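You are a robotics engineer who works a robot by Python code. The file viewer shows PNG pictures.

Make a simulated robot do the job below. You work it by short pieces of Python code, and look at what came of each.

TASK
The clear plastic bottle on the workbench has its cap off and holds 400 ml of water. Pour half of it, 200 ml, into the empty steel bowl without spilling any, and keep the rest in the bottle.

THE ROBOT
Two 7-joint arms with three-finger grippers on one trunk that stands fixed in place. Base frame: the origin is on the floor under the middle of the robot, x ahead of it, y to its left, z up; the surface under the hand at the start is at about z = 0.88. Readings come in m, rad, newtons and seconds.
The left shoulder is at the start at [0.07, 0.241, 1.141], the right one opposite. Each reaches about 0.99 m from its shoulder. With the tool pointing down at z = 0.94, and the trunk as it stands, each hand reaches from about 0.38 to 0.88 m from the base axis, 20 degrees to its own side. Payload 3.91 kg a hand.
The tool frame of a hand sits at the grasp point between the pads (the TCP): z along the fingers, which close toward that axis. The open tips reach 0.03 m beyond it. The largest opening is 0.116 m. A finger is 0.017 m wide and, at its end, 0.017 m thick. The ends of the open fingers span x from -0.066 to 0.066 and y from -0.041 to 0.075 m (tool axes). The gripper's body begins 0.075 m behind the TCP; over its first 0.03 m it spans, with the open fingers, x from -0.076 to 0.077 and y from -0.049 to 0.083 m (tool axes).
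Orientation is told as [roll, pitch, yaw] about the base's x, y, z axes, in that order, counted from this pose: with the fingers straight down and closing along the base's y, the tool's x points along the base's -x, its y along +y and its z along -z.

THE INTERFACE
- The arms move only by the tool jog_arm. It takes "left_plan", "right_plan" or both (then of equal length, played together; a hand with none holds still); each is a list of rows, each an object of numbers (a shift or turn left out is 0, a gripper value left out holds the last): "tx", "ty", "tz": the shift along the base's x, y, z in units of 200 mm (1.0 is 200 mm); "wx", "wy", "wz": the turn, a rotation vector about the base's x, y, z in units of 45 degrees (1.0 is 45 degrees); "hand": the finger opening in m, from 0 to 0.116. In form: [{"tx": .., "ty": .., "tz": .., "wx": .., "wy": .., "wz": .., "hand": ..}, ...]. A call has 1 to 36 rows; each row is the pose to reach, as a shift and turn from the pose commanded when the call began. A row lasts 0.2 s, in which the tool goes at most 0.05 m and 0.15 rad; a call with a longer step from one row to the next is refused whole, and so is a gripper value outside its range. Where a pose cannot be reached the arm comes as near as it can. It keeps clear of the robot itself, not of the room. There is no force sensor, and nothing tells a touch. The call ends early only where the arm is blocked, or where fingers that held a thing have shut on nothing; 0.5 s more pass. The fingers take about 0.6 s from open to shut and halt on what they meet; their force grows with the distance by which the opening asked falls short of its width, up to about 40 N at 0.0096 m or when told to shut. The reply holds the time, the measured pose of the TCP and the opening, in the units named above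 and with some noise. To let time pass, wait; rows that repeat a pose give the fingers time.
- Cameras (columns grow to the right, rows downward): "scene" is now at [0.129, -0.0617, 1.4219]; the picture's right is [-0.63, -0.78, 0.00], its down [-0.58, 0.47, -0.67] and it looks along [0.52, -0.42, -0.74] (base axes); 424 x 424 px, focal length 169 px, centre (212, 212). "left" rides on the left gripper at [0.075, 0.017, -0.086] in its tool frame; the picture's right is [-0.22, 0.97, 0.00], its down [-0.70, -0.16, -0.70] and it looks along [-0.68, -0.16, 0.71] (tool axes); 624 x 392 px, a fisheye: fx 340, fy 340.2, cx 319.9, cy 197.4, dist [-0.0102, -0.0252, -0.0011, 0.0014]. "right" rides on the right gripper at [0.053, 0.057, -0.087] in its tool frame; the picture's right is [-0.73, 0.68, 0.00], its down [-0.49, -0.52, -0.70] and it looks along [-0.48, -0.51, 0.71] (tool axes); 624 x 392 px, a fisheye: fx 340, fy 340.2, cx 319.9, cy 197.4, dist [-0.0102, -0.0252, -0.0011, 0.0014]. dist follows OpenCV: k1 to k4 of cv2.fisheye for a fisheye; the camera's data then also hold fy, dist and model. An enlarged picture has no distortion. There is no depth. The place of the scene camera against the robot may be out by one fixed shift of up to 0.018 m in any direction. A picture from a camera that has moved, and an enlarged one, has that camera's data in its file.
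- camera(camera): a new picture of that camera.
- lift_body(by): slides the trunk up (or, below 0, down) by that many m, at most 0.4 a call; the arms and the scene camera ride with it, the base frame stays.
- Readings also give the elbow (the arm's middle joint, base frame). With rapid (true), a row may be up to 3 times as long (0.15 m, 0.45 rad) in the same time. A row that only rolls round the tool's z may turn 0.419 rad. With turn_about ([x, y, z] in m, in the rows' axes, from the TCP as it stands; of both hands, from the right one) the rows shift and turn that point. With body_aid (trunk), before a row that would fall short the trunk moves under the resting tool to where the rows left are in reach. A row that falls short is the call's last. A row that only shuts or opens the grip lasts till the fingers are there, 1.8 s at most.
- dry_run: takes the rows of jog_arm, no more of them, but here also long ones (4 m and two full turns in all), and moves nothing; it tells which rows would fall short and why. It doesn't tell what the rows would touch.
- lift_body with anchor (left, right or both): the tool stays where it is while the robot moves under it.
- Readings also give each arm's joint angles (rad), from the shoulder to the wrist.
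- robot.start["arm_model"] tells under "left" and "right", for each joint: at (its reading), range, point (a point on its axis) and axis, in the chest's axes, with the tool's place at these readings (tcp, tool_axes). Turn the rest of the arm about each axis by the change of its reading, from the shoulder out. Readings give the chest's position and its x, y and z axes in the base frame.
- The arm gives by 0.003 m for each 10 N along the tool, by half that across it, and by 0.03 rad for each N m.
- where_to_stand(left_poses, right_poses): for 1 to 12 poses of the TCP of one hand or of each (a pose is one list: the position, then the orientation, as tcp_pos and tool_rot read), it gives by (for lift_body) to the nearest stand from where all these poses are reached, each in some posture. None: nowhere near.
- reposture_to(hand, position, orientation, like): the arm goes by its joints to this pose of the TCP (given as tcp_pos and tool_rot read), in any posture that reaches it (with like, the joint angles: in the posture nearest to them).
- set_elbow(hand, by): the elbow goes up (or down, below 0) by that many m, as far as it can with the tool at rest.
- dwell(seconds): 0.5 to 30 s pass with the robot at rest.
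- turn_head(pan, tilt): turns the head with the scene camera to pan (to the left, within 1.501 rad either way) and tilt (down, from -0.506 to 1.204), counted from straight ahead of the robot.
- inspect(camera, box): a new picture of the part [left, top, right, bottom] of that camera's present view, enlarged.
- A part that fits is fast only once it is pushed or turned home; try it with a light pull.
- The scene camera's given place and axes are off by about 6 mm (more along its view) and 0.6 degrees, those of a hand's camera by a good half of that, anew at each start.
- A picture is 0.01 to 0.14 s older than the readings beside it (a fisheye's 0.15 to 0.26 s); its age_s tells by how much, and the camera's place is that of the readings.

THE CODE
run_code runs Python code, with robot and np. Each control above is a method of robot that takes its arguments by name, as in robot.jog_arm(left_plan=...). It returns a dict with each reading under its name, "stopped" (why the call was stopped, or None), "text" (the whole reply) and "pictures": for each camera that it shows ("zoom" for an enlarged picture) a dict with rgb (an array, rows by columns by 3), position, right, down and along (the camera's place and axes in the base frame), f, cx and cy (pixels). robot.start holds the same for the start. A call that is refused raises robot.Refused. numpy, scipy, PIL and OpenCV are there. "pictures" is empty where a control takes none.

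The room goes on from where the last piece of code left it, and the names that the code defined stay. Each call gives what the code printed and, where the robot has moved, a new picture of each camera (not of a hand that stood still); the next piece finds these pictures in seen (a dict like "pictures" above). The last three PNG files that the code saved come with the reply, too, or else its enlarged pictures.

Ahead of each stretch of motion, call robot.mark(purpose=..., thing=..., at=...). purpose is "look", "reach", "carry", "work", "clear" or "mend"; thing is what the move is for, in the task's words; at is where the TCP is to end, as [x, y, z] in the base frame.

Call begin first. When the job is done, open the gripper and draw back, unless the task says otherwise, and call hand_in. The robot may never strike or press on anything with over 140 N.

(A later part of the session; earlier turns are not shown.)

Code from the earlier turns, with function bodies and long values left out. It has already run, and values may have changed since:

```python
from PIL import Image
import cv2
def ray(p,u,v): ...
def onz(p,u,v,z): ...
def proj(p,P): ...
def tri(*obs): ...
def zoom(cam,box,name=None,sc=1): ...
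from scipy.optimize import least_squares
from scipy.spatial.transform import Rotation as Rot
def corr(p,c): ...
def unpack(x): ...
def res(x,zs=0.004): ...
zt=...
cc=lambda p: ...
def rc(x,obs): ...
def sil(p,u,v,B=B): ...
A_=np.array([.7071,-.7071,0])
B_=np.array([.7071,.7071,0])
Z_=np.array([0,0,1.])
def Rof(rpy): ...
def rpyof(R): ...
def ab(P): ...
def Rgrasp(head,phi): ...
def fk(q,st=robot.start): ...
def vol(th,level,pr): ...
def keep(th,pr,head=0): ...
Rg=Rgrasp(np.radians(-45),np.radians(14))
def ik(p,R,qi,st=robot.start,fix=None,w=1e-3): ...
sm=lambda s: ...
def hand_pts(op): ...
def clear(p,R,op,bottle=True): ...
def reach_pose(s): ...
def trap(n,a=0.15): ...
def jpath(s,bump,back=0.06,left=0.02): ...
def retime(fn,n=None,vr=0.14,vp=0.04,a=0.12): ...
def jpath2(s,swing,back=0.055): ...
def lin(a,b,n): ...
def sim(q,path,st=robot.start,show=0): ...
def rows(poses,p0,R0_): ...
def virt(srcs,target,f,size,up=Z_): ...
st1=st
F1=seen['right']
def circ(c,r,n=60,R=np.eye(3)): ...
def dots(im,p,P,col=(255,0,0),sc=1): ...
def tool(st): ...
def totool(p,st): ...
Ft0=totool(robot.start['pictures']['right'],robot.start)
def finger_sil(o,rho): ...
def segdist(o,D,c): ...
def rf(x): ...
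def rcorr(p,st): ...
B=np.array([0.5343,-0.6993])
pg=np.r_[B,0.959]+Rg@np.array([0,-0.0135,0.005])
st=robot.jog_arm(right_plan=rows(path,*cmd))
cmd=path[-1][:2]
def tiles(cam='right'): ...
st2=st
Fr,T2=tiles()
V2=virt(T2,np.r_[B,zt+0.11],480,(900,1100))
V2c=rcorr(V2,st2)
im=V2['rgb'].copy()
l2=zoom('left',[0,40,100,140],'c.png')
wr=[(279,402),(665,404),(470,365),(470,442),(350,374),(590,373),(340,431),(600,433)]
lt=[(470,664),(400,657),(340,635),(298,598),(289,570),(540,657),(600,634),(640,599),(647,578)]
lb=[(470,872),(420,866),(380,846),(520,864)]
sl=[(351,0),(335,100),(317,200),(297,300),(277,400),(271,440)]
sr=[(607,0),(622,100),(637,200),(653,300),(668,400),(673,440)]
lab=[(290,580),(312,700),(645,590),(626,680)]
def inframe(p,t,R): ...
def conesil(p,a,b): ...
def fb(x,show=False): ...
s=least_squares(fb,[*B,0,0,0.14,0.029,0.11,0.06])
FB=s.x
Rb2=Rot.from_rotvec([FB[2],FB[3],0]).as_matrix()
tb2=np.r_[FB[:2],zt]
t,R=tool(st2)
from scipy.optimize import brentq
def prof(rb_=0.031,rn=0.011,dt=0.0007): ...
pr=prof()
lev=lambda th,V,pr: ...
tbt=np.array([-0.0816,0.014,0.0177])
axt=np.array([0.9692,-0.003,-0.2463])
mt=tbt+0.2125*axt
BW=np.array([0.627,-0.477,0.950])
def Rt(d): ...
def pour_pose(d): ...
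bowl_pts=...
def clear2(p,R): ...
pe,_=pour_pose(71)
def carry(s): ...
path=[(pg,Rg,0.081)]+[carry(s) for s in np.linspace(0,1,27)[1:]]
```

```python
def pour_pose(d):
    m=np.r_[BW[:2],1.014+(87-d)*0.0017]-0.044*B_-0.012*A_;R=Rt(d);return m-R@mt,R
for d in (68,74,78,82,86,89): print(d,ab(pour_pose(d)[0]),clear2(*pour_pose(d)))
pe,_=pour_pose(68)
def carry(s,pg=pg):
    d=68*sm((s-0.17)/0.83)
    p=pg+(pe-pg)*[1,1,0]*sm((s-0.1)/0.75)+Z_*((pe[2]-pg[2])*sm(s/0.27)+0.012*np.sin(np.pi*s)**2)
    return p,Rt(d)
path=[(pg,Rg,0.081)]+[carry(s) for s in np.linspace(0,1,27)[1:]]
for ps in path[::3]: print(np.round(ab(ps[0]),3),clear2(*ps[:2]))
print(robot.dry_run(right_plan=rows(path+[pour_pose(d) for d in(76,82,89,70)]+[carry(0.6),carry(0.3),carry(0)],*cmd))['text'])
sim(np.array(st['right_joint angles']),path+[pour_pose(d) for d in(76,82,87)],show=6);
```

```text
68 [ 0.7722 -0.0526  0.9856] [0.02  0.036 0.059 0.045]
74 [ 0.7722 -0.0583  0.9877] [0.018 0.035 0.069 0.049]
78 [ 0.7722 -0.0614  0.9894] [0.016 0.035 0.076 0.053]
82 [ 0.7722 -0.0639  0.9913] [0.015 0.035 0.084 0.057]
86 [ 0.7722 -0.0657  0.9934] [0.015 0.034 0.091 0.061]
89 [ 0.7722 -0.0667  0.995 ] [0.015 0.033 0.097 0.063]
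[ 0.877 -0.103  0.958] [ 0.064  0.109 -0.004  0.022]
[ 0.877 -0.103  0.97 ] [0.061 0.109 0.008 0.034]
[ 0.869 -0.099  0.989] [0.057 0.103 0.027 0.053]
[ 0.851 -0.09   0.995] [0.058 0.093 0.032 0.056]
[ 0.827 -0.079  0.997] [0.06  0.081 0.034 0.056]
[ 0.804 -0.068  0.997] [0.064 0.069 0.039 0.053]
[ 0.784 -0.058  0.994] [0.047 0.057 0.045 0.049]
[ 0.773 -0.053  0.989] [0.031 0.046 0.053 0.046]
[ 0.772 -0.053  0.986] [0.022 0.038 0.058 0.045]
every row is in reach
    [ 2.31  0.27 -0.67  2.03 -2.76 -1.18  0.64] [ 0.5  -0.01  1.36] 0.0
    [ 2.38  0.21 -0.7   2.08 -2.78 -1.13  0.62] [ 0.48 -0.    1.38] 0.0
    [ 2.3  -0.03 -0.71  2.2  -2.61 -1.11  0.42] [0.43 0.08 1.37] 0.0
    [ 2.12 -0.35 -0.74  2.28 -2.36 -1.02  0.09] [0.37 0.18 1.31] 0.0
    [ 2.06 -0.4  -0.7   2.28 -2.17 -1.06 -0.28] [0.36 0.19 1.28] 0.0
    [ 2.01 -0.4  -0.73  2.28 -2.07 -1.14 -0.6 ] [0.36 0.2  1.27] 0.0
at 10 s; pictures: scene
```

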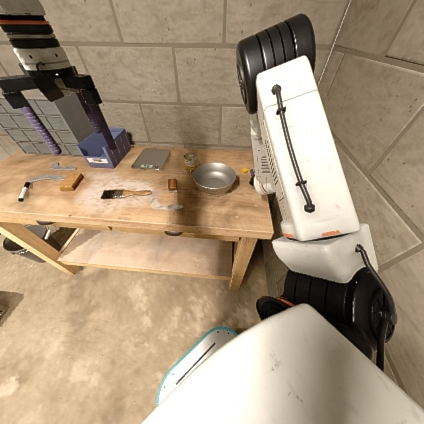

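```python
robot.mark(purpose='carry',thing='clear plastic bottle',at=[float(v) for v in pe])
st=robot.jog_arm(right_plan=rows(path,*cmd));print(st['text'])
cmd=path[-1][:2]
def report(st):
    t,R=tool(st);print('err',t-cmd[0],ab(Rot.from_matrix(R@cmd[1].T).as_rotvec()),'elbow',ab(st['right_elbow']),'tilt',np.degrees(np.arccos((R@axt)[2])),'mouth',ab(R@mt+t)-ab(BW),'open',st['right_opening'],'clock',st['clock'],st['stopped'])
report(st)
```

```text
clock: 15.8
left_tcp_pos: [0.6142, -0.0828, 1.2505]
left_tool_rot: [0.002, 0.002, 0.002]
left_opening: 0.1162
left_joint angles: [2.541, -0.208, 0.653, 0.909, 0.447, -1.995, 1.299]
left_elbow: [0.2934, 0.1446, 1.422]
right_tcp_pos: [0.5064, -0.5819, 0.9889]
right_tool_rot: [1.47, 0.371, -2.62]
right_opening: 0.0852
right_joint angles: [2.236, -0.19, -0.543, 2.293, -2.094, -1.267, -0.473]
right_elbow: [0.3735, -0.1906, 1.3463]
right joints allow a turn about the tool's z of: [4.538, -0.698]
trunk travel left (down, up): [-0.678, 0.162]
chest position: [0.0049, -0.0009, 1.1419]
chest axes: [[1.0, 0.0, -0.0042], [0.0, 1.0, 0.0016], [0.0042, -0.0016, 1.0]]
head pan, tilt: [-0.679, 0.833]
err [-0.0024  0.0013  0.0033] [-0.0001  0.0033  0.0001] elbow [0.3989 0.1293 1.3463] tilt 68.17966489118301 mouth [-0.0144 -0.0448  0.0996] open 0.0852 clock 15.8 None
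at 16 s; pictures: scene, right
```

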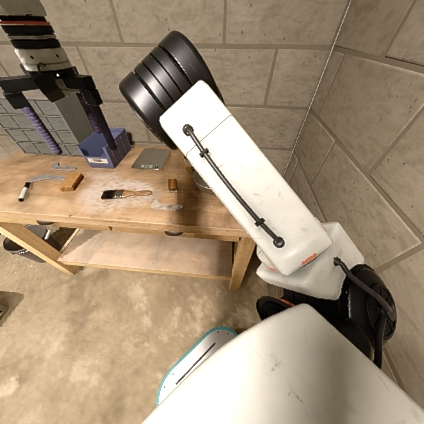

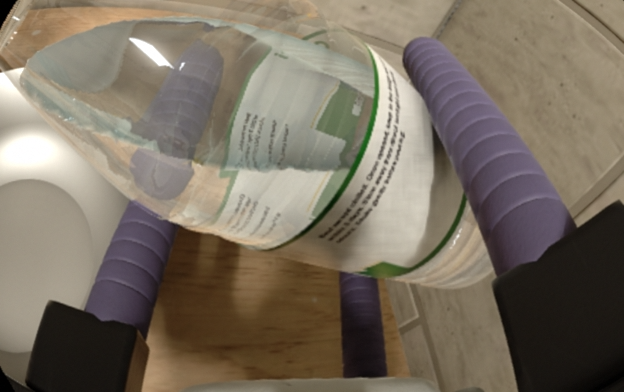

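```python
st3=st;Fr,T3=tiles()
def bframe(st):
    t,R=tool(st);a=R@axt;a/=np.linalg.norm(a);y=np.cross(a,R[:,1]);y/=np.linalg.norm(y);x=np.cross(y,a)
    return R@tbt+t,np.stack([x,y,a],1)
def wline(st,V,pr=pr,level=None):
    b,Rb=bframe(st);a=Rb[:,2];th=np.arccos(a[2]);l=lev(th,V,pr) if level is None else level
    up=(Z_-a*a[2])/np.sin(th);sd=np.cross(a,up);h,r=pr[0][::8],pr[1][::8];x=(l-h*np.cos(th))/np.sin(th);m=abs(x)<r
    h,r,x=h[m],r[m],x[m];y=np.sqrt(r*r-x*x)
    return np.concatenate([b+h[:,None]*a+x[:,None]*up+sg*y[:,None]*sd for sg in(1,-1)])
def bview(T,st,size=(1300,800),f=480):
    b,Rb=bframe(st);return virt(T,b+0.135*Rb[:,2],f,size,up=Rb[:,0])
def overlay(V,st,vols=()):
    b,Rb=bframe(st);Vc=rcorr(V,st);im=V['rgb'].copy()
    for h,r in((0.1108,0.0325),(0.0613,0.0325),(0.175,0.0175),(0.006,0.031)): dots(im,Vc,circ(b+h*Rb[:,2],r,R=Rb),(0,0,255))
    for v,c in zip(vols,[(255,0,0),(255,255,0),(255,0,255)]): dots(im,Vc,wline(st,v),c)
    return im
V3=bview(T3,st3);Image.fromarray(overlay(V3,st3,[400])).save('a.png')
def leftview(st,name,box=[0,20,140,160]):
    l=zoom('left',box);b,Rb=bframe(st);im=cv2.resize(l['rgb'],None,fx=1.5,fy=1.5,interpolation=cv2.INTER_CUBIC);lc=cc(dict(l,cam='left'))
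    m=b+0.2125*Rb[:,2];dots(im,lc,circ(m,0.0128,20,R=Rb),sc=1.5);dots(im,lc,np.r_[m[:2],0.884],sc=1.5);Image.fromarray(im).save(name);return l
l3=leftview(st3,'b.png')
```

```text
at 16 s; pictures: a.png, b.png
```

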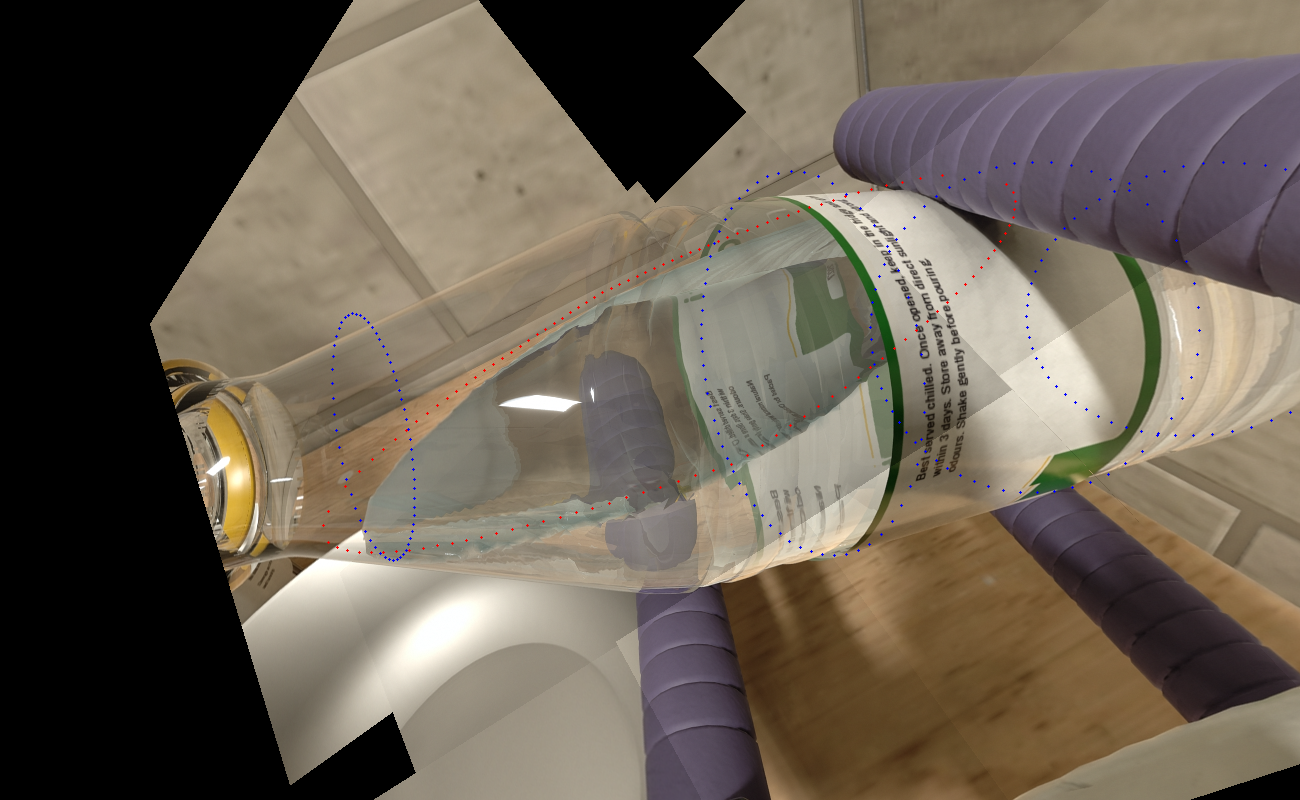

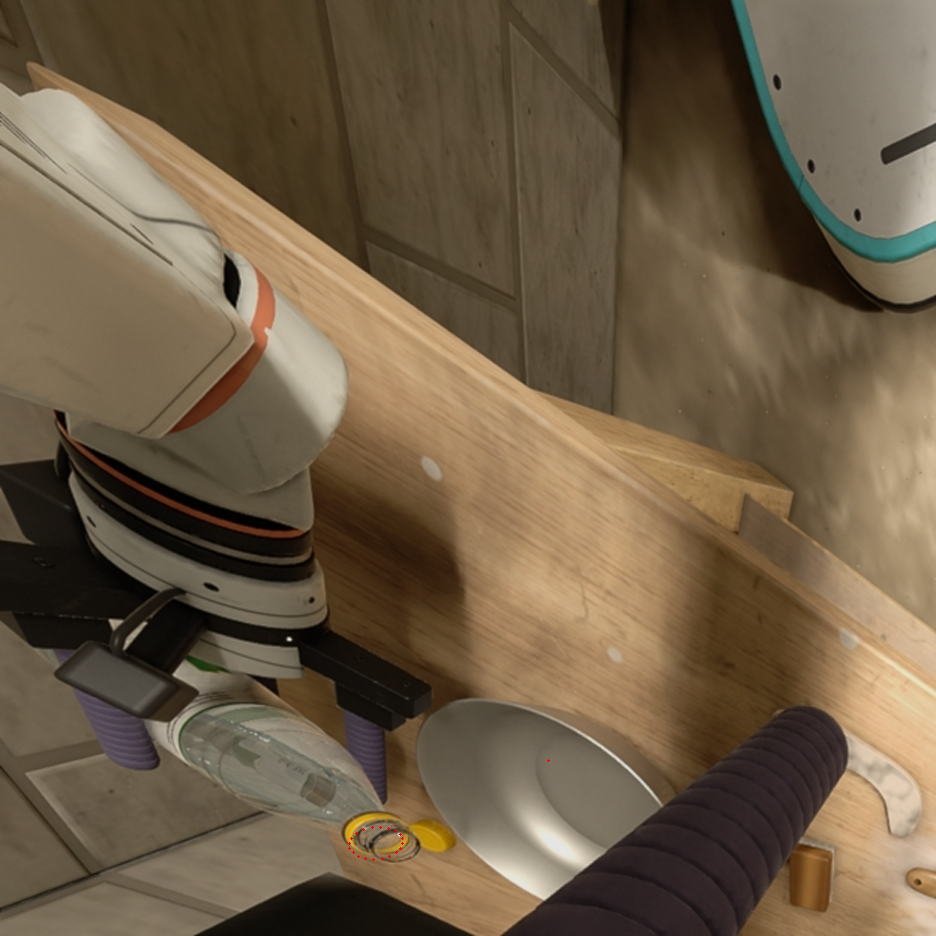

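```python
Cm=np.stack([Ft0['right'],Ft0['down'],Ft0['along']],1)
def stc(p):
    Rc=np.stack([p['right'],p['down'],p['along']],1);R=Rot.from_matrix(Rc@Cm.T).as_matrix()
    return {'right_tcp_pos':np.array(p['position'])-R@Ft0['position'],'right_tool_rot':rpyof(R)}
for T,s_ in((T2,st2),(T3,st3),([F1],st1)):
    print(s_['right_tcp_pos'],s_['right_tool_rot']);print(stc(T[0]),stc(T[-1]))
st2c=stc(T2[0]);t,R=tool(st2c);tbt=R.T@(tb2-t);axt=R.T@Rb2[:,2];print(tbt,axt)
st3c=stc(T3[0]);t,R=tool(st3c);print(t-cmd[0],ab(Rot.from_matrix(R@cmd[1].T).as_rotvec()),np.degrees(np.arccos((R@axt)[2])))
V3=bview(T3,st3c);Image.fromarray(overlay(V3,st3c,[400])).save('a.png')
V2b=bview(T2,st2c);Image.fromarray(overlay(V2b,st2c,[])).save('b.png')
l3=leftview(st3c,'c.png',[0,70,90,160])
```

```text
[0.5452, -0.6935, 0.9616] [0.002, 1.318, 2.36]
{'right_tcp_pos': array([ 0.5448, -0.6956,  0.9602]), 'right_tool_rot': array([0.0086, 1.3223, 2.3665])} {'right_tcp_pos': array([ 0.5448, -0.6956,  0.9602]), 'right_tool_rot': array([0.0086, 1.3223, 2.3665])}
[0.5064, -0.5819, 0.9889] [1.47, 0.371, -2.62]
{'right_tcp_pos': array([ 0.5093, -0.5839,  0.9878]), 'right_tool_rot': array([ 1.4686,  0.3708, -2.6183])} {'right_tcp_pos': array([ 0.5093, -0.5839,  0.9878]), 'right_tool_rot': array([ 1.4686,  0.3708, -2.6183])}
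[0.478, -0.622, 0.9979] [0.006, 1.325, 2.365]
{'right_tcp_pos': array([ 0.4777, -0.623 ,  0.9983]), 'right_tool_rot': array([0.0049, 1.3246, 2.3657])} {'right_tcp_pos': array([ 0.4777, -0.623 ,  0.9983]), 'right_tool_rot': array([0.0049, 1.3246, 2.3657])}
[-0.0806  0.0122  0.0159] [ 0.9702 -0.0029 -0.2421]
[ 0.0005 -0.0007  0.0023] [-0.      0.0046  0.0023] 68.16622902535036
at 16 s; pictures: a.png, b.png, c.png
```

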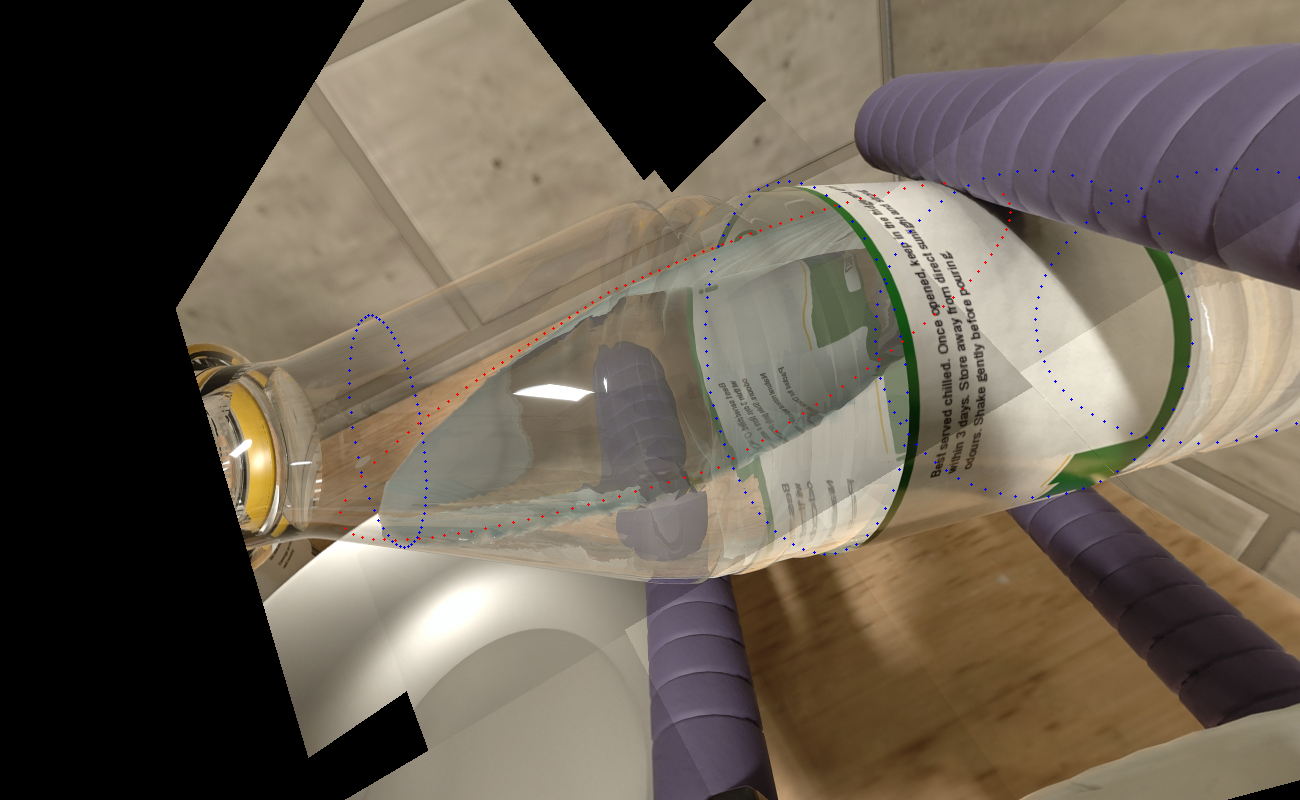

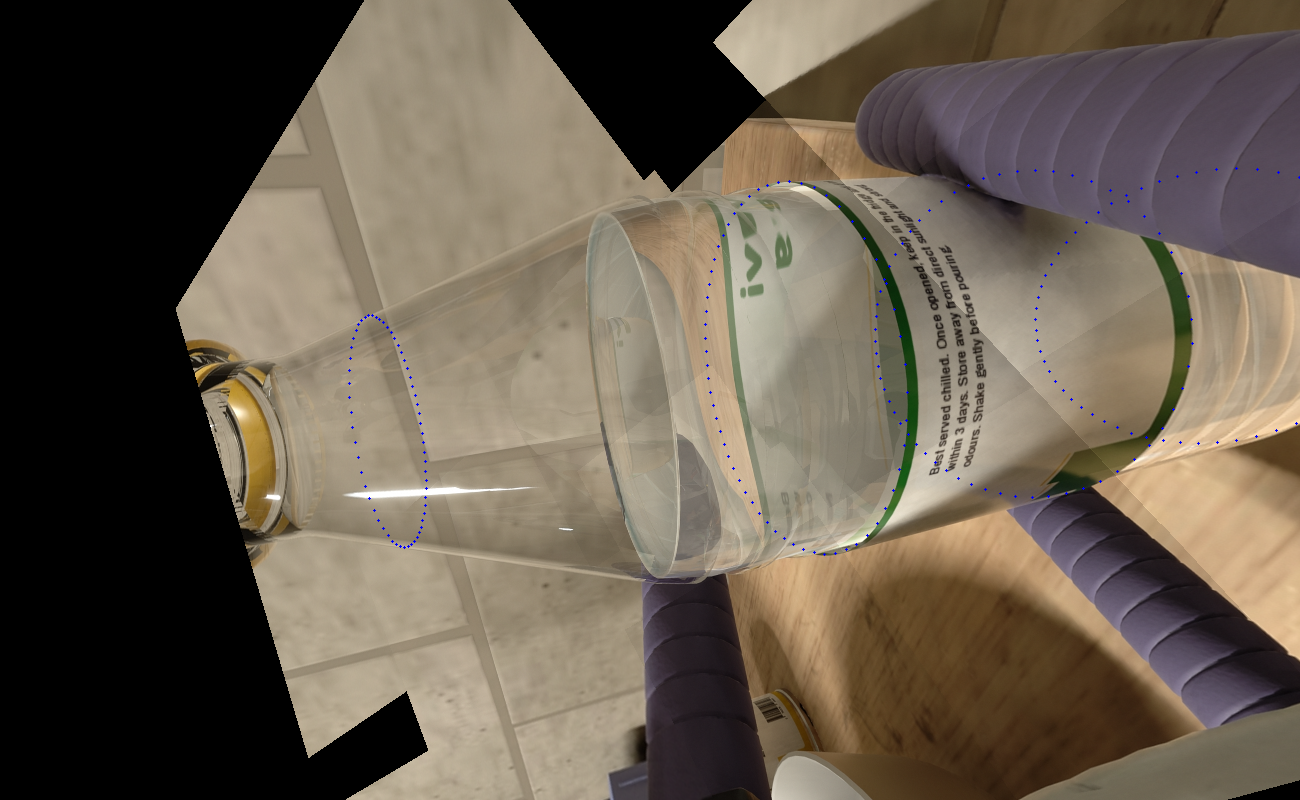

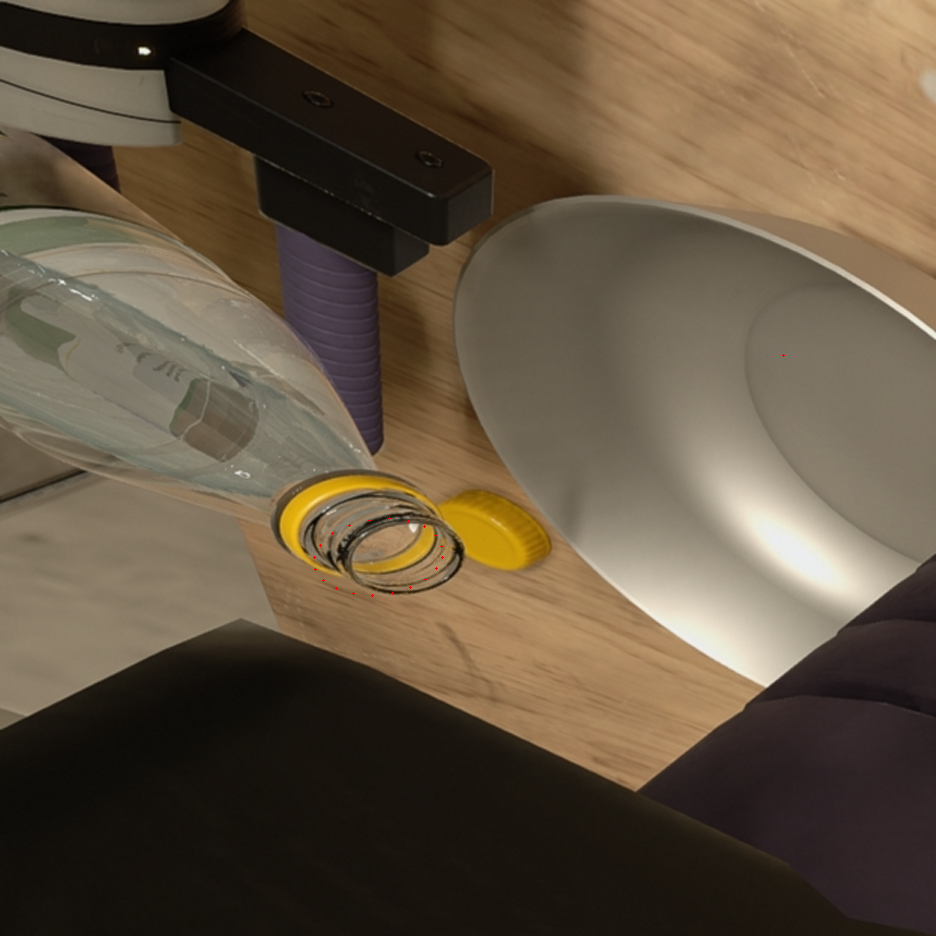

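```python
tbt=np.array([-0.0808,0.0117,0.0159]);axt=np.array([0.9702,-0.0035,-0.2421]);mt=tbt+0.2125*axt
def hand_pts(op):
    rho=op/2+0.0085;P=[]
    for an in (90,210,330):
        e=np.array([np.cos(np.radians(an)),np.sin(np.radians(an)),0])
        P+=[np.r_[e*rho+Z_*z,0.0085] for z in np.linspace(-0.06,0.0215,12)]
        P+=[np.r_[e*(rho+0.010)+Z_*z,0.013] for z in (-0.062,-0.075)]
        P+=[np.r_[e*r+Z_*z,0.013] for r in (0.04,0.05,0.06,0.07,0.078) for z in(-0.085,-0.098)]
    P+=[[0.053,0.057,-0.1,0.028]]+[[0,0,z,0.045] for z in (-0.13,-0.16,-0.19)]+[[0,0,-0.225,0.055]]
    return np.array(P)
m68=cmd[0]+cmd[1]@mt
def pour_pose(d):
    m=np.r_[BW[:2],1.027+(86-d)*0.001]-0.024*B_-0.004*A_;R=Rt(d);return m-R@mt,R
dm=cmd[0]-pour_pose(68)[0]
tt=np.arange(1,31)*0.2
ang=np.interp(tt,[0,0.4,1.6,3.0,5.6,6.0],[68,69,75,79.5,83.8,84])
path=[(pour_pose(d)[0]+dm*(1-sm(t/1.6)),Rt(d)) for t,d in zip(tt,ang)]
cl=np.array([clear2(*ps) for ps in path+[pour_pose(88)]]);print(cl.min(0),dm)
d=robot.dry_run(right_plan=rows(path+[pour_pose(90),pour_pose(70)],*cmd))['text'];print(d)
assert d.startswith('every') and cl.min()>0.008
robot.mark(purpose='work',thing='pour water from the bottle into the steel bowl',at=[float(v) for v in path[-1][0]])
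st=robot.jog_arm(right_plan=rows(path,*cmd));cmd=path[-1][:2];report(st)
print(st['pictures'].keys())
P4=st['pictures'].get('right')
l4=leftview(st,'c.png',[0,65,100,165])
if P4 is not None:
    s4=stc(P4);Image.fromarray(overlay(bview([P4],s4),s4,[350,300,250])).save('a.png')
```

```text
[0.011 0.032 0.059 0.042] [-0.0188 -0.0066 -0.0005]
every row is in reach
err [-0.001   0.001   0.0003] [ 0.0017  0.0051 -0.0006] elbow [0.4011 0.1233 1.3573] tilt 84.1039131455356 mouth [-0.0052 -0.024   0.0795] open 0.0852 clock 22.6 None
dict_keys([])
at 23 s; pictures: scene, right, c.png
```

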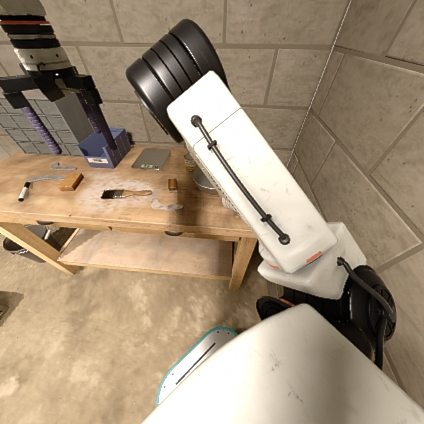

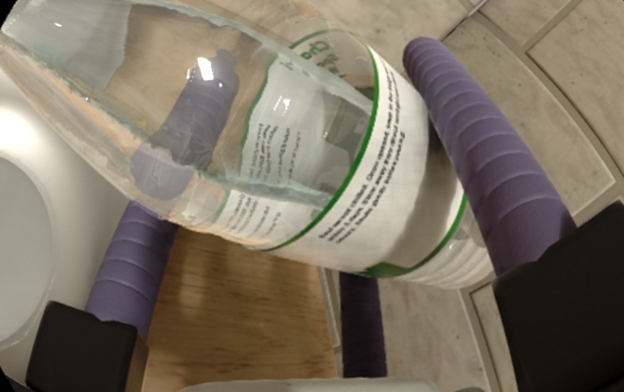

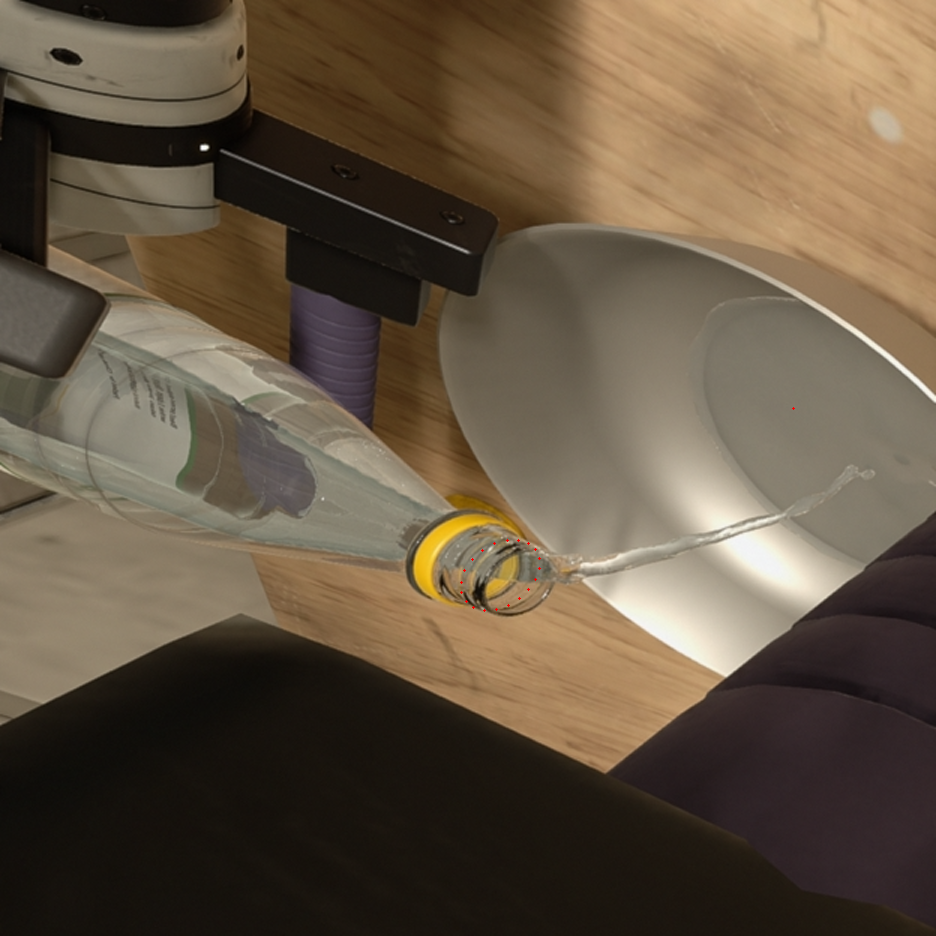

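```python
P4=seen['right'];s4=stc(P4);Image.fromarray(overlay(bview([P4],s4),s4,[350,300,250])).save('a.png')
def tiles2():
    out=[robot.camera(camera='right')['pictures']['right']]
    for b in ([0,0,210,210],[190,20,420,250]): out.append(zoom('right',b))
    return out
T5=tiles2();s5=stc(T5[0]);V5=bview(T5,s5);Image.fromarray(overlay(V5,s5,[350,300,250])).save('b.png')
l5=leftview(s5,'c.png',[0,65,100,165]);print(np.degrees(np.arccos(bframe(s5)[1][2,2])))
```

```text
84.18486870399796
at 28 s; pictures: a.png, b.png, c.png
```

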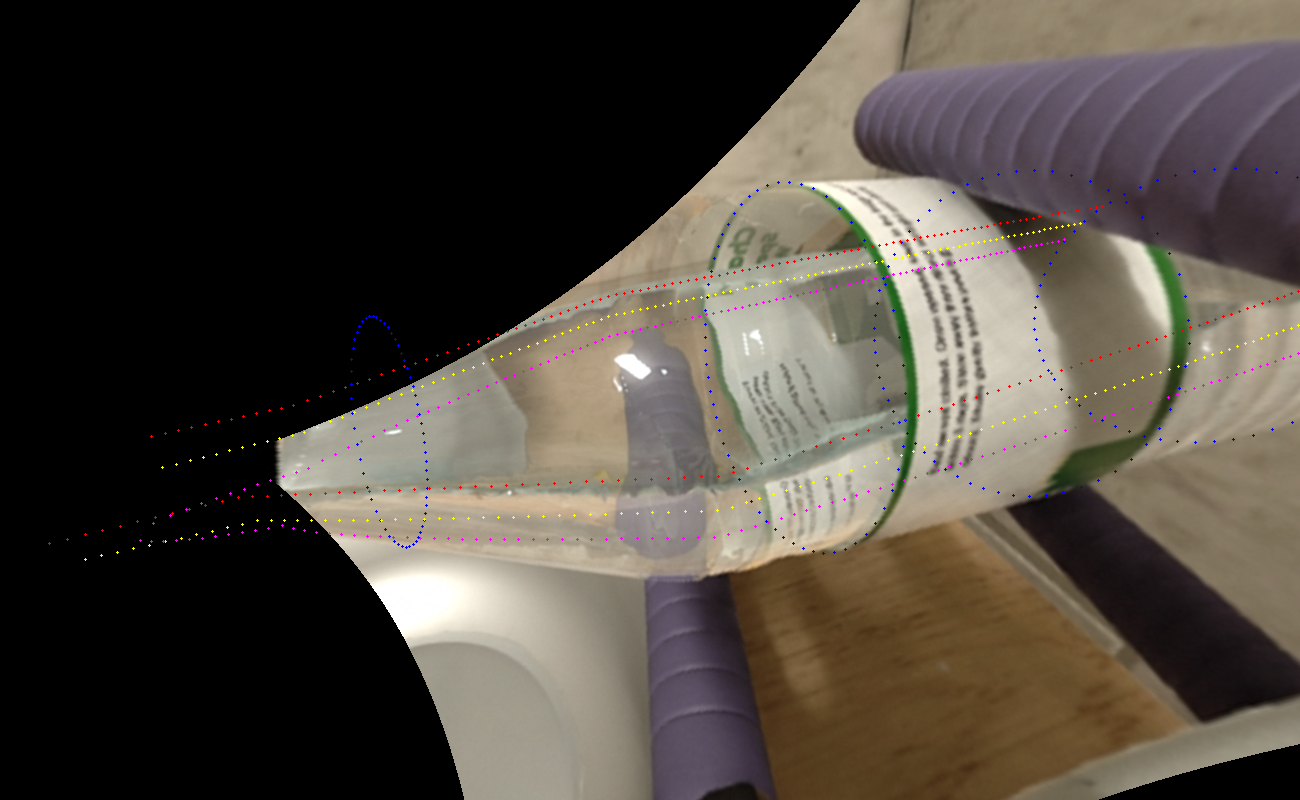

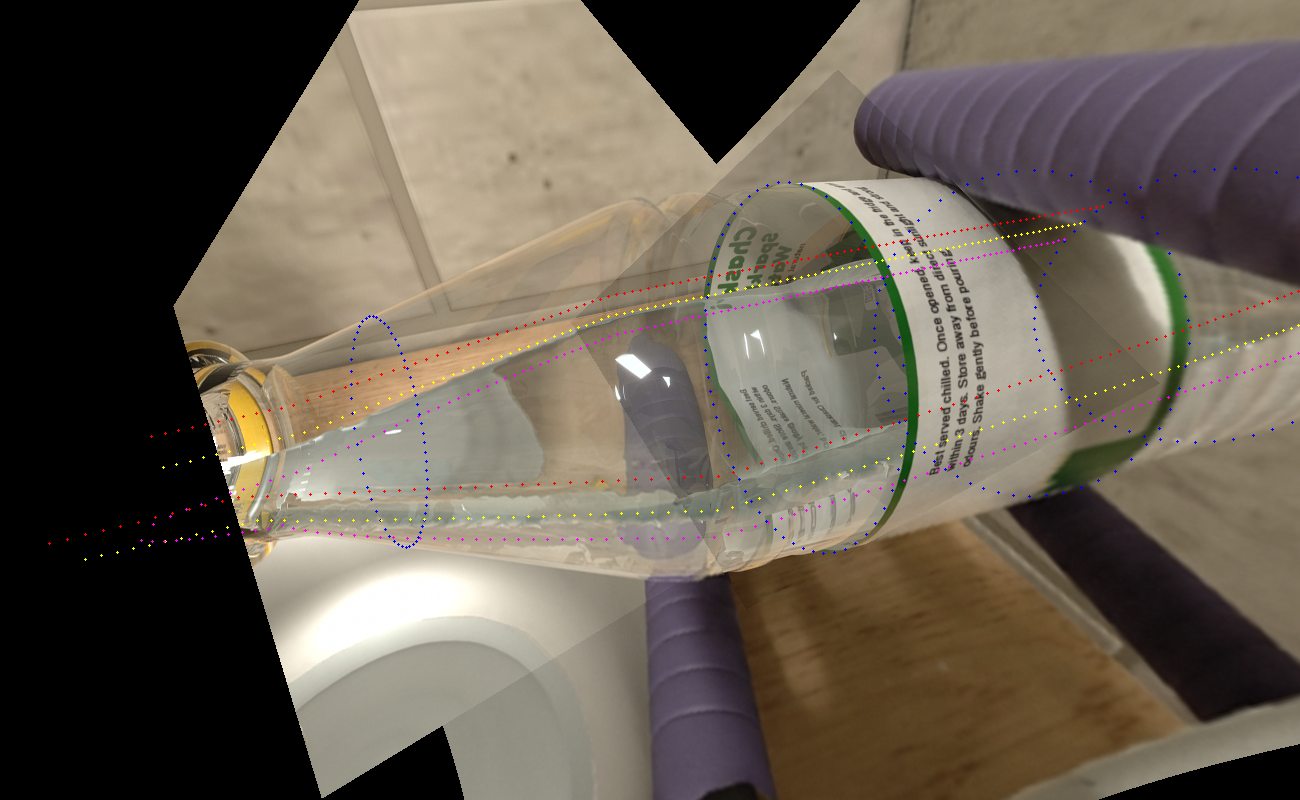

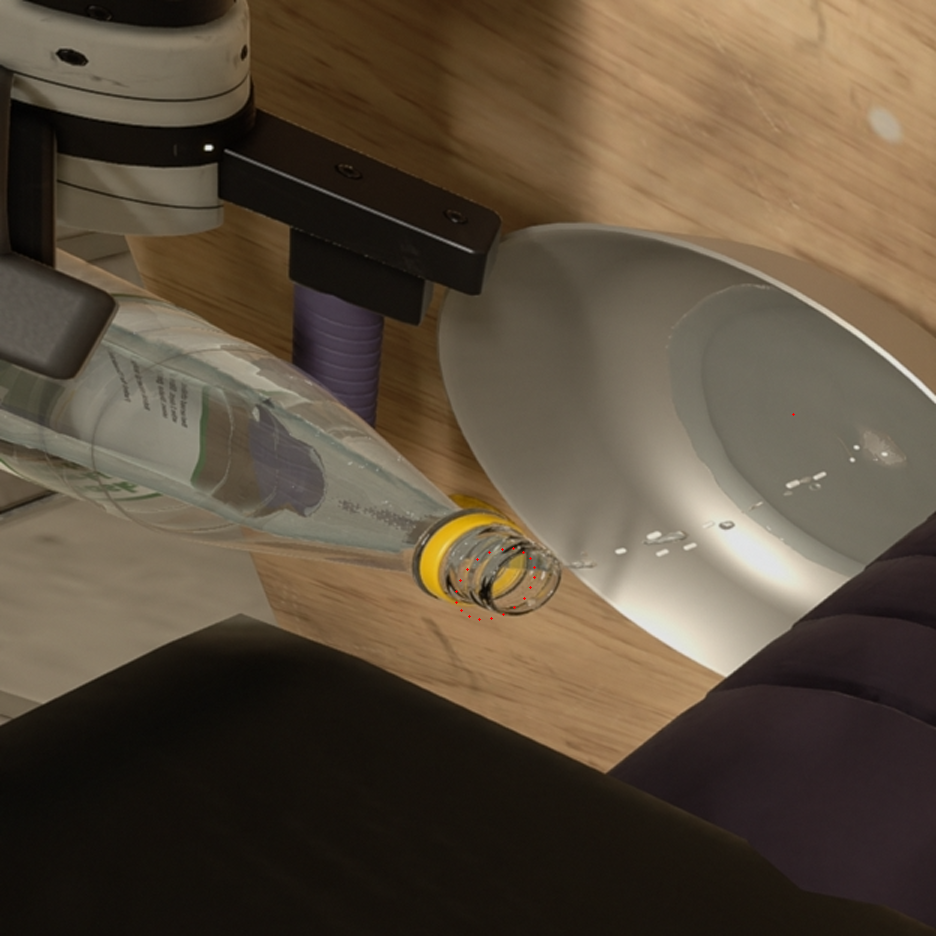

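```python
P6=robot.camera(camera='right')['pictures']['right']
path=[pour_pose(84+3.7*s) for s in trap(10,0.25)]
robot.mark(purpose='work',thing='pour water from the bottle into the steel bowl',at=[float(v) for v in path[-1][0]])
st=robot.jog_arm(right_plan=rows(path,*cmd));cmd=path[-1][:2];report(st)
P7=robot.camera(camera='right')['pictures']['right']
l7=leftview(st,'c.png',[0,65,100,165])
s6=stc(P6);s7=stc(P7)
Image.fromarray(overlay(bview([P6],s6),s6,[300,250,200])).save('a.png')
Image.fromarray(overlay(bview([P7],s7),s7,[300,250,200])).save('b.png')
```

```text
err [-0.0012 -0.0002  0.0017] [ 0.0044  0.0052 -0.002 ] elbow [0.3971 0.1274 1.3513] tilt 87.64673342980299 mouth [-0.0044 -0.0251  0.0776] open 0.0852 clock 33.6 None
at 34 s; pictures: scene, right, c.png, a.png, b.png
```

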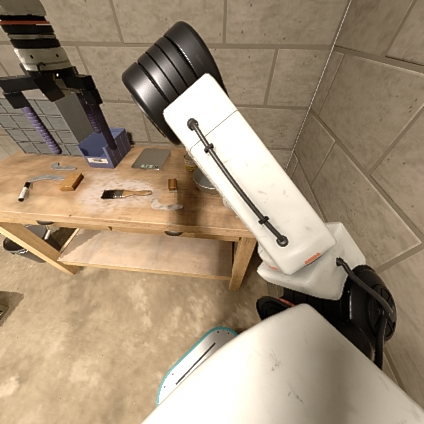

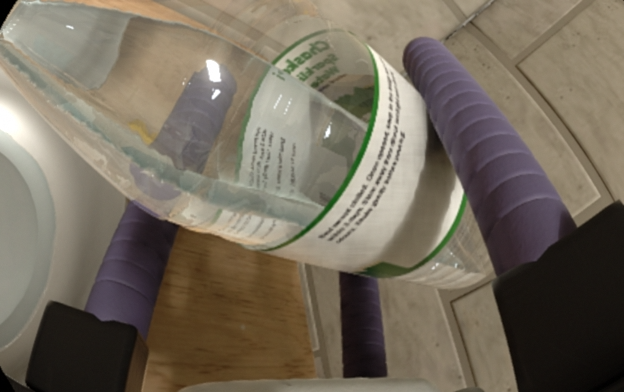

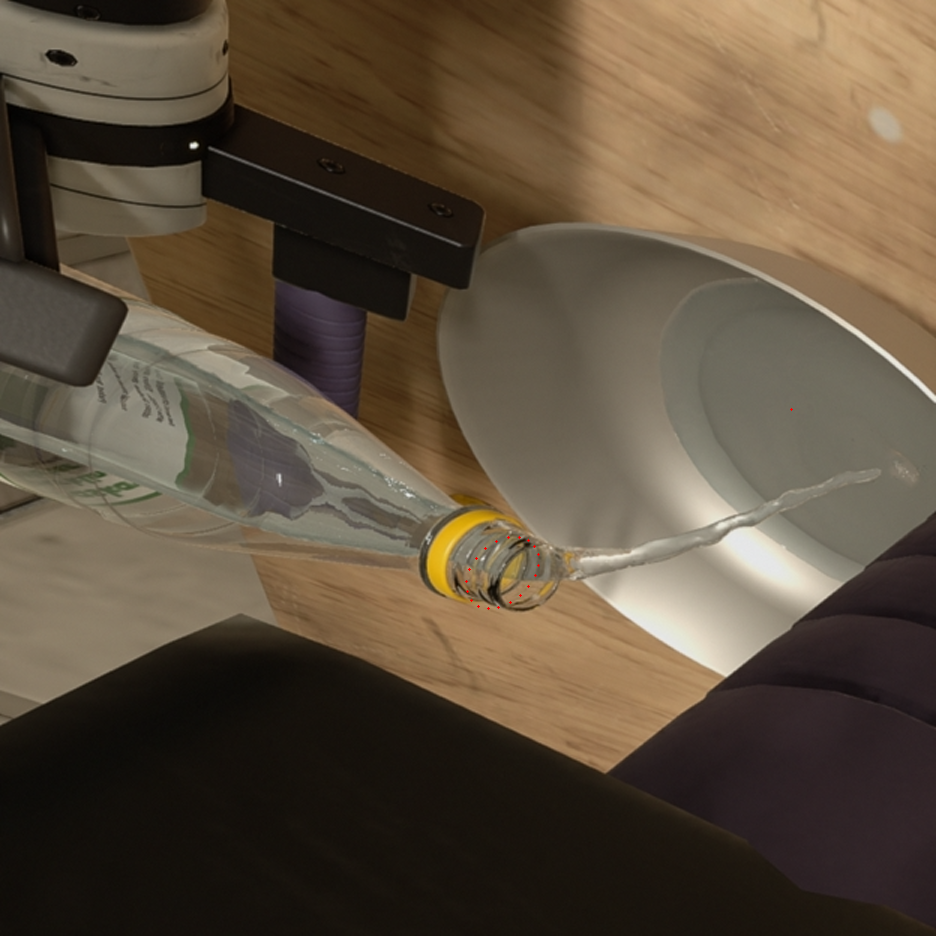

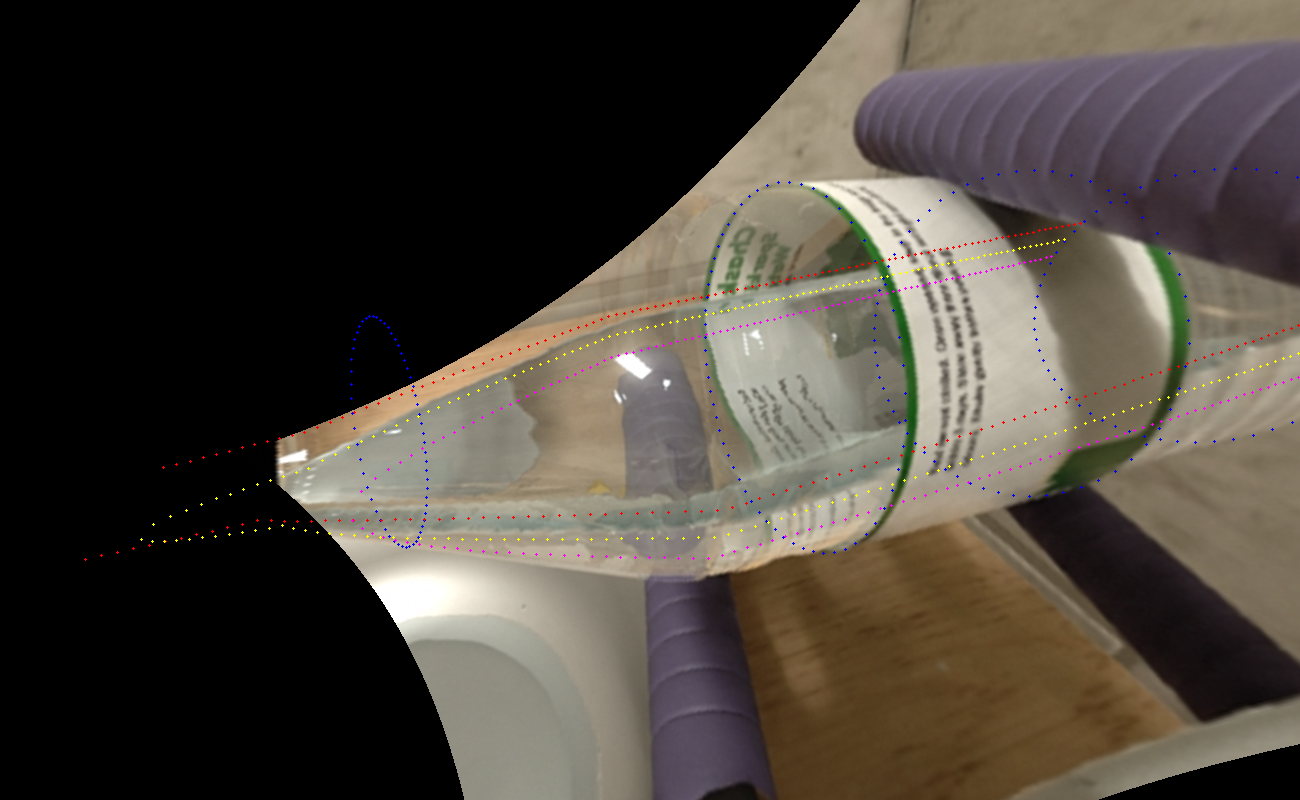

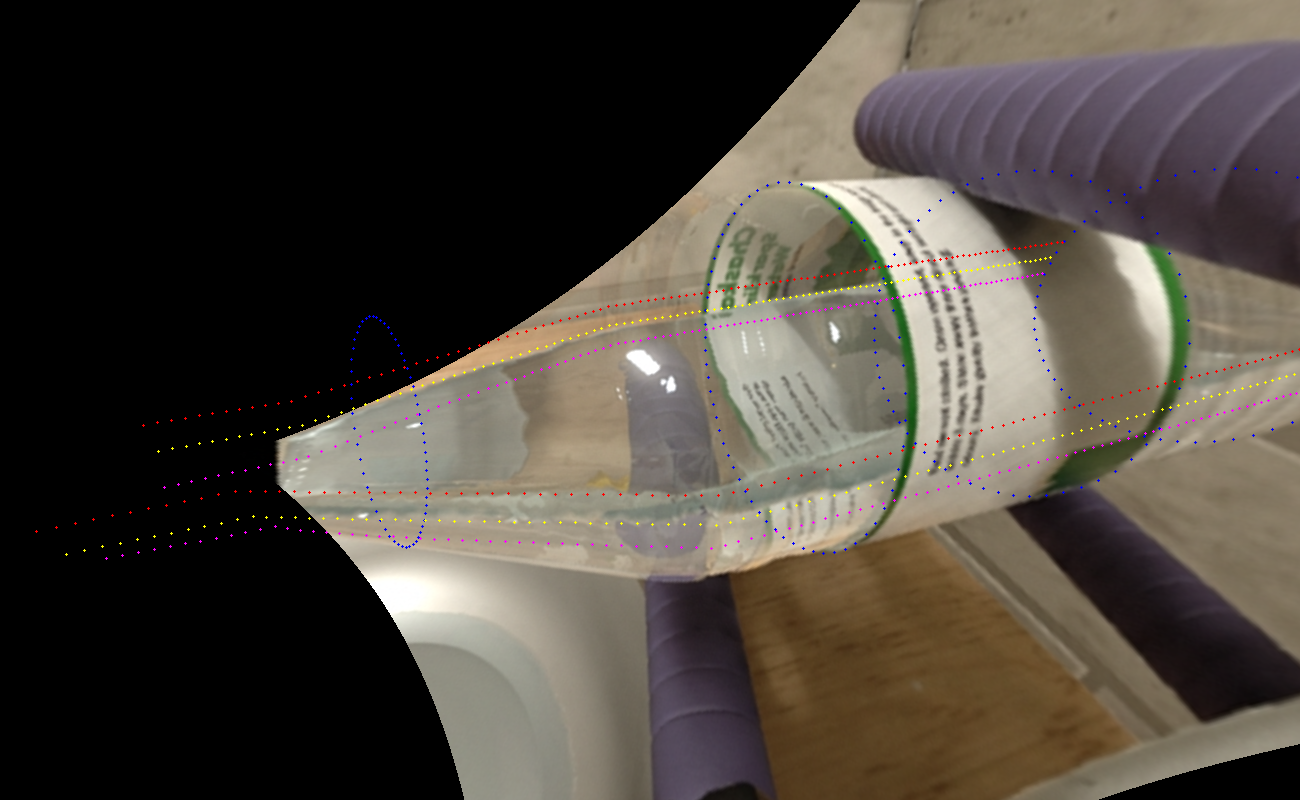

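```python
T8=tiles2();s8=stc(T8[0]);l8=leftview(s8,'c.png',[0,65,100,165]);w8=zoom('right',[0,100,130,380])
Image.fromarray(overlay(bview(T8,s8),s8,[250,200,150])).save('b.png');print(np.degrees(np.arccos(bframe(s8)[1][2,2])))
```

```text
87.66057932093136
at 38 s; pictures: c.png, b.png
```

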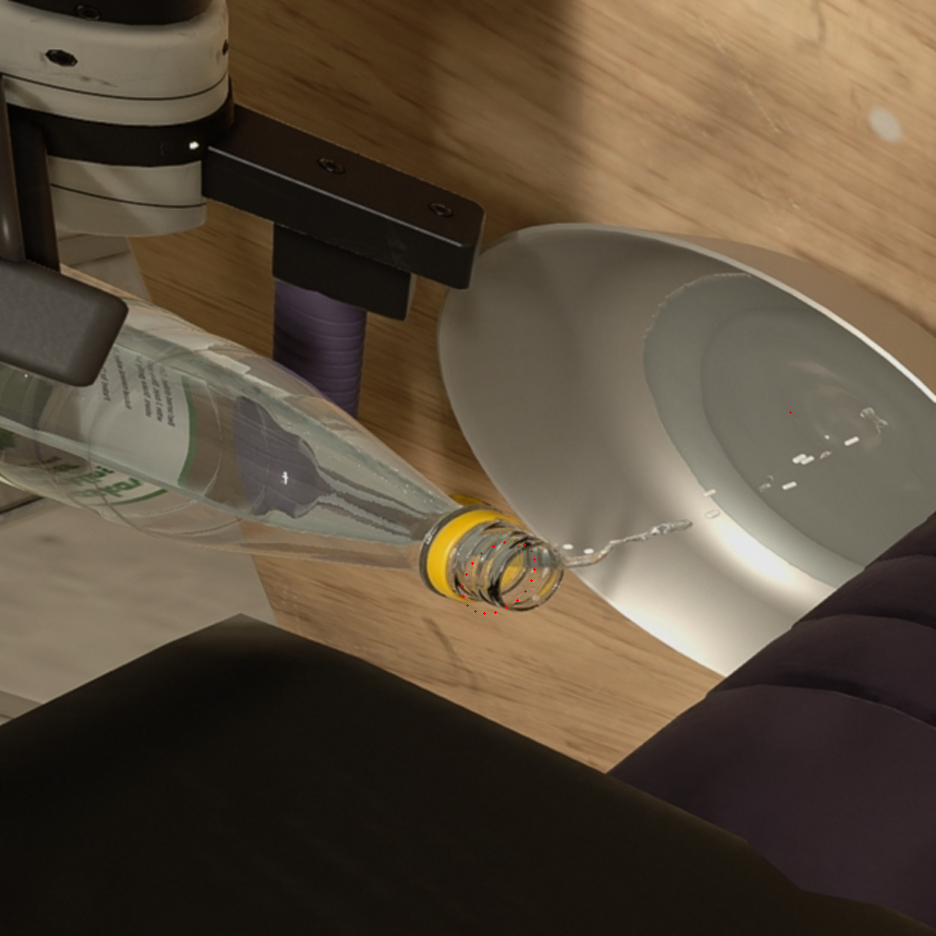

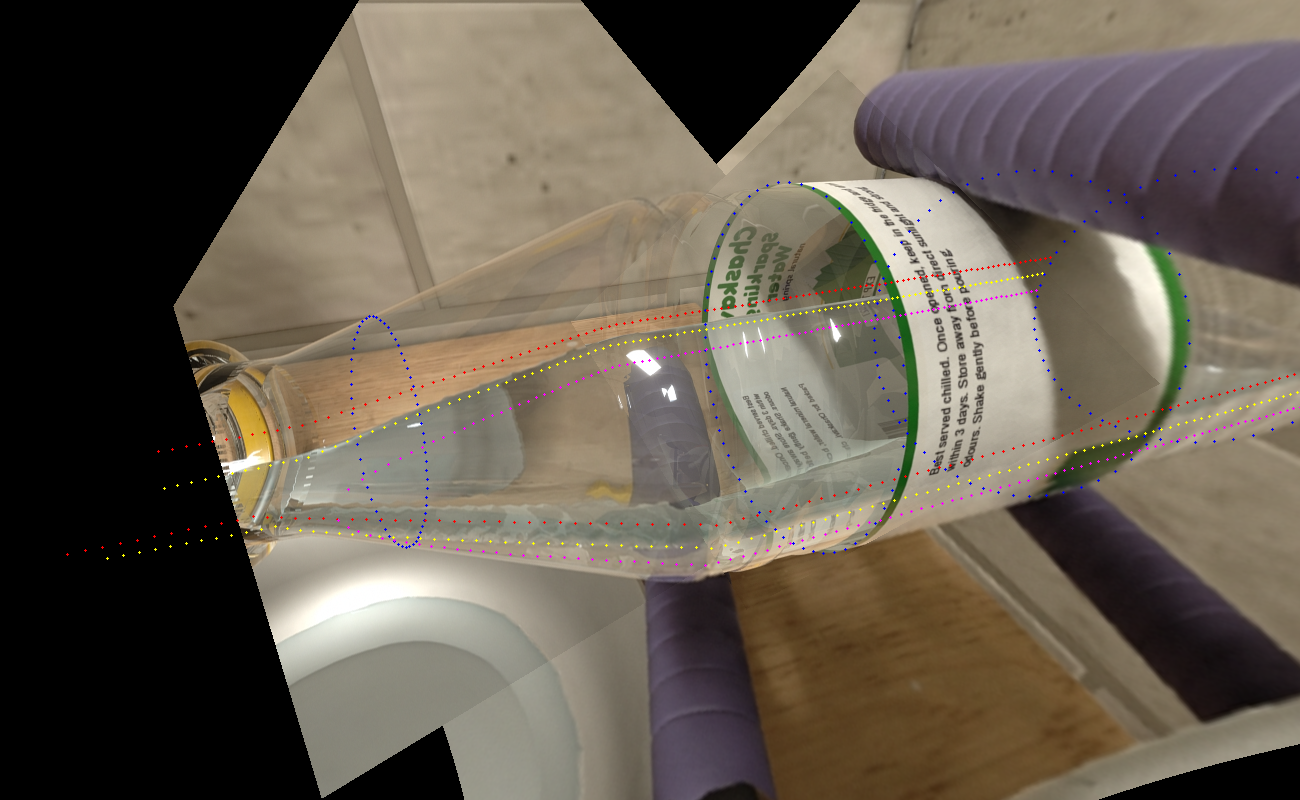

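```python
pset=pg+0.018*B_-0.015*A_-0.0005*Z_
pa=cmd[0].copy()
def back(s):
    d=87.7*(1-sm(s/0.8))
    p=pa+(pset-pa)*[1,1,0]*sm((s-0.27)/0.6)+Z_*(pset[2]-pa[2])*(0.25*sm(s/0.35)+0.75*sm((s-0.66)/0.34))
    return p,Rt(d)
path=[back(s) for s in np.linspace(0,1,37)[1:]]
cl=np.array([clear2(*ps) for ps in path[:30:2]]);print(cl.min(0));assert cl.min()>0.008
P9=robot.camera(camera='right')['pictures']['right']
robot.mark(purpose='carry',thing='clear plastic bottle',at=[float(v) for v in pset])
st=robot.jog_arm(right_plan=rows(path,*cmd));cmd=path[-1][:2];report(st);print(st['text'])
s9=stc(P9);Image.fromarray(overlay(bview([P9],s9),s9,[250,200,150])).save('a.png')
```

```text
[0.011 0.04  0.02  0.045]
err [-0.0013  0.0021  0.0039] [-0.001   0.0044 -0.0021] elbow [ 0.5014 -0.1483  1.3813] tilt 0.6418660754075561 mouth [ 0.0755 -0.2015  0.1415] open 0.0852 clock 49.3 None
clock: 49.3
left_tcp_pos: [0.6139, -0.0822, 1.2507]
left_tool_rot: [0.002, 0.002, 0.002]
left_opening: 0.1162
left_joint angles: [2.539, -0.206, 0.653, 0.908, 0.449, -1.998, 1.299]
left_elbow: [0.2923, 0.1443, 1.4211]
right_tcp_pos: [0.5481, -0.6678, 0.9612]
right_tool_rot: [0.004, 1.322, 2.358]
right_opening: 0.0852
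right_joint angles: [2.592, 0.59, -0.513, 2.093, -2.709, -1.244, 0.157]
right_elbow: [0.2497, -0.4594, 1.3813]
right joints allow a turn about the tool's z of: [3.316, -3.84]
trunk travel left (down, up): [-0.678, 0.162]
chest position: [0.004, -0.0027, 1.1408]
chest axes: [[1.0, 0.0, -0.0035], [0.0, 1.0, 0.002], [0.0035, -0.002, 1.0]]
head pan, tilt: [-0.679, 0.833]
at 49 s; pictures: scene, right, a.png
```

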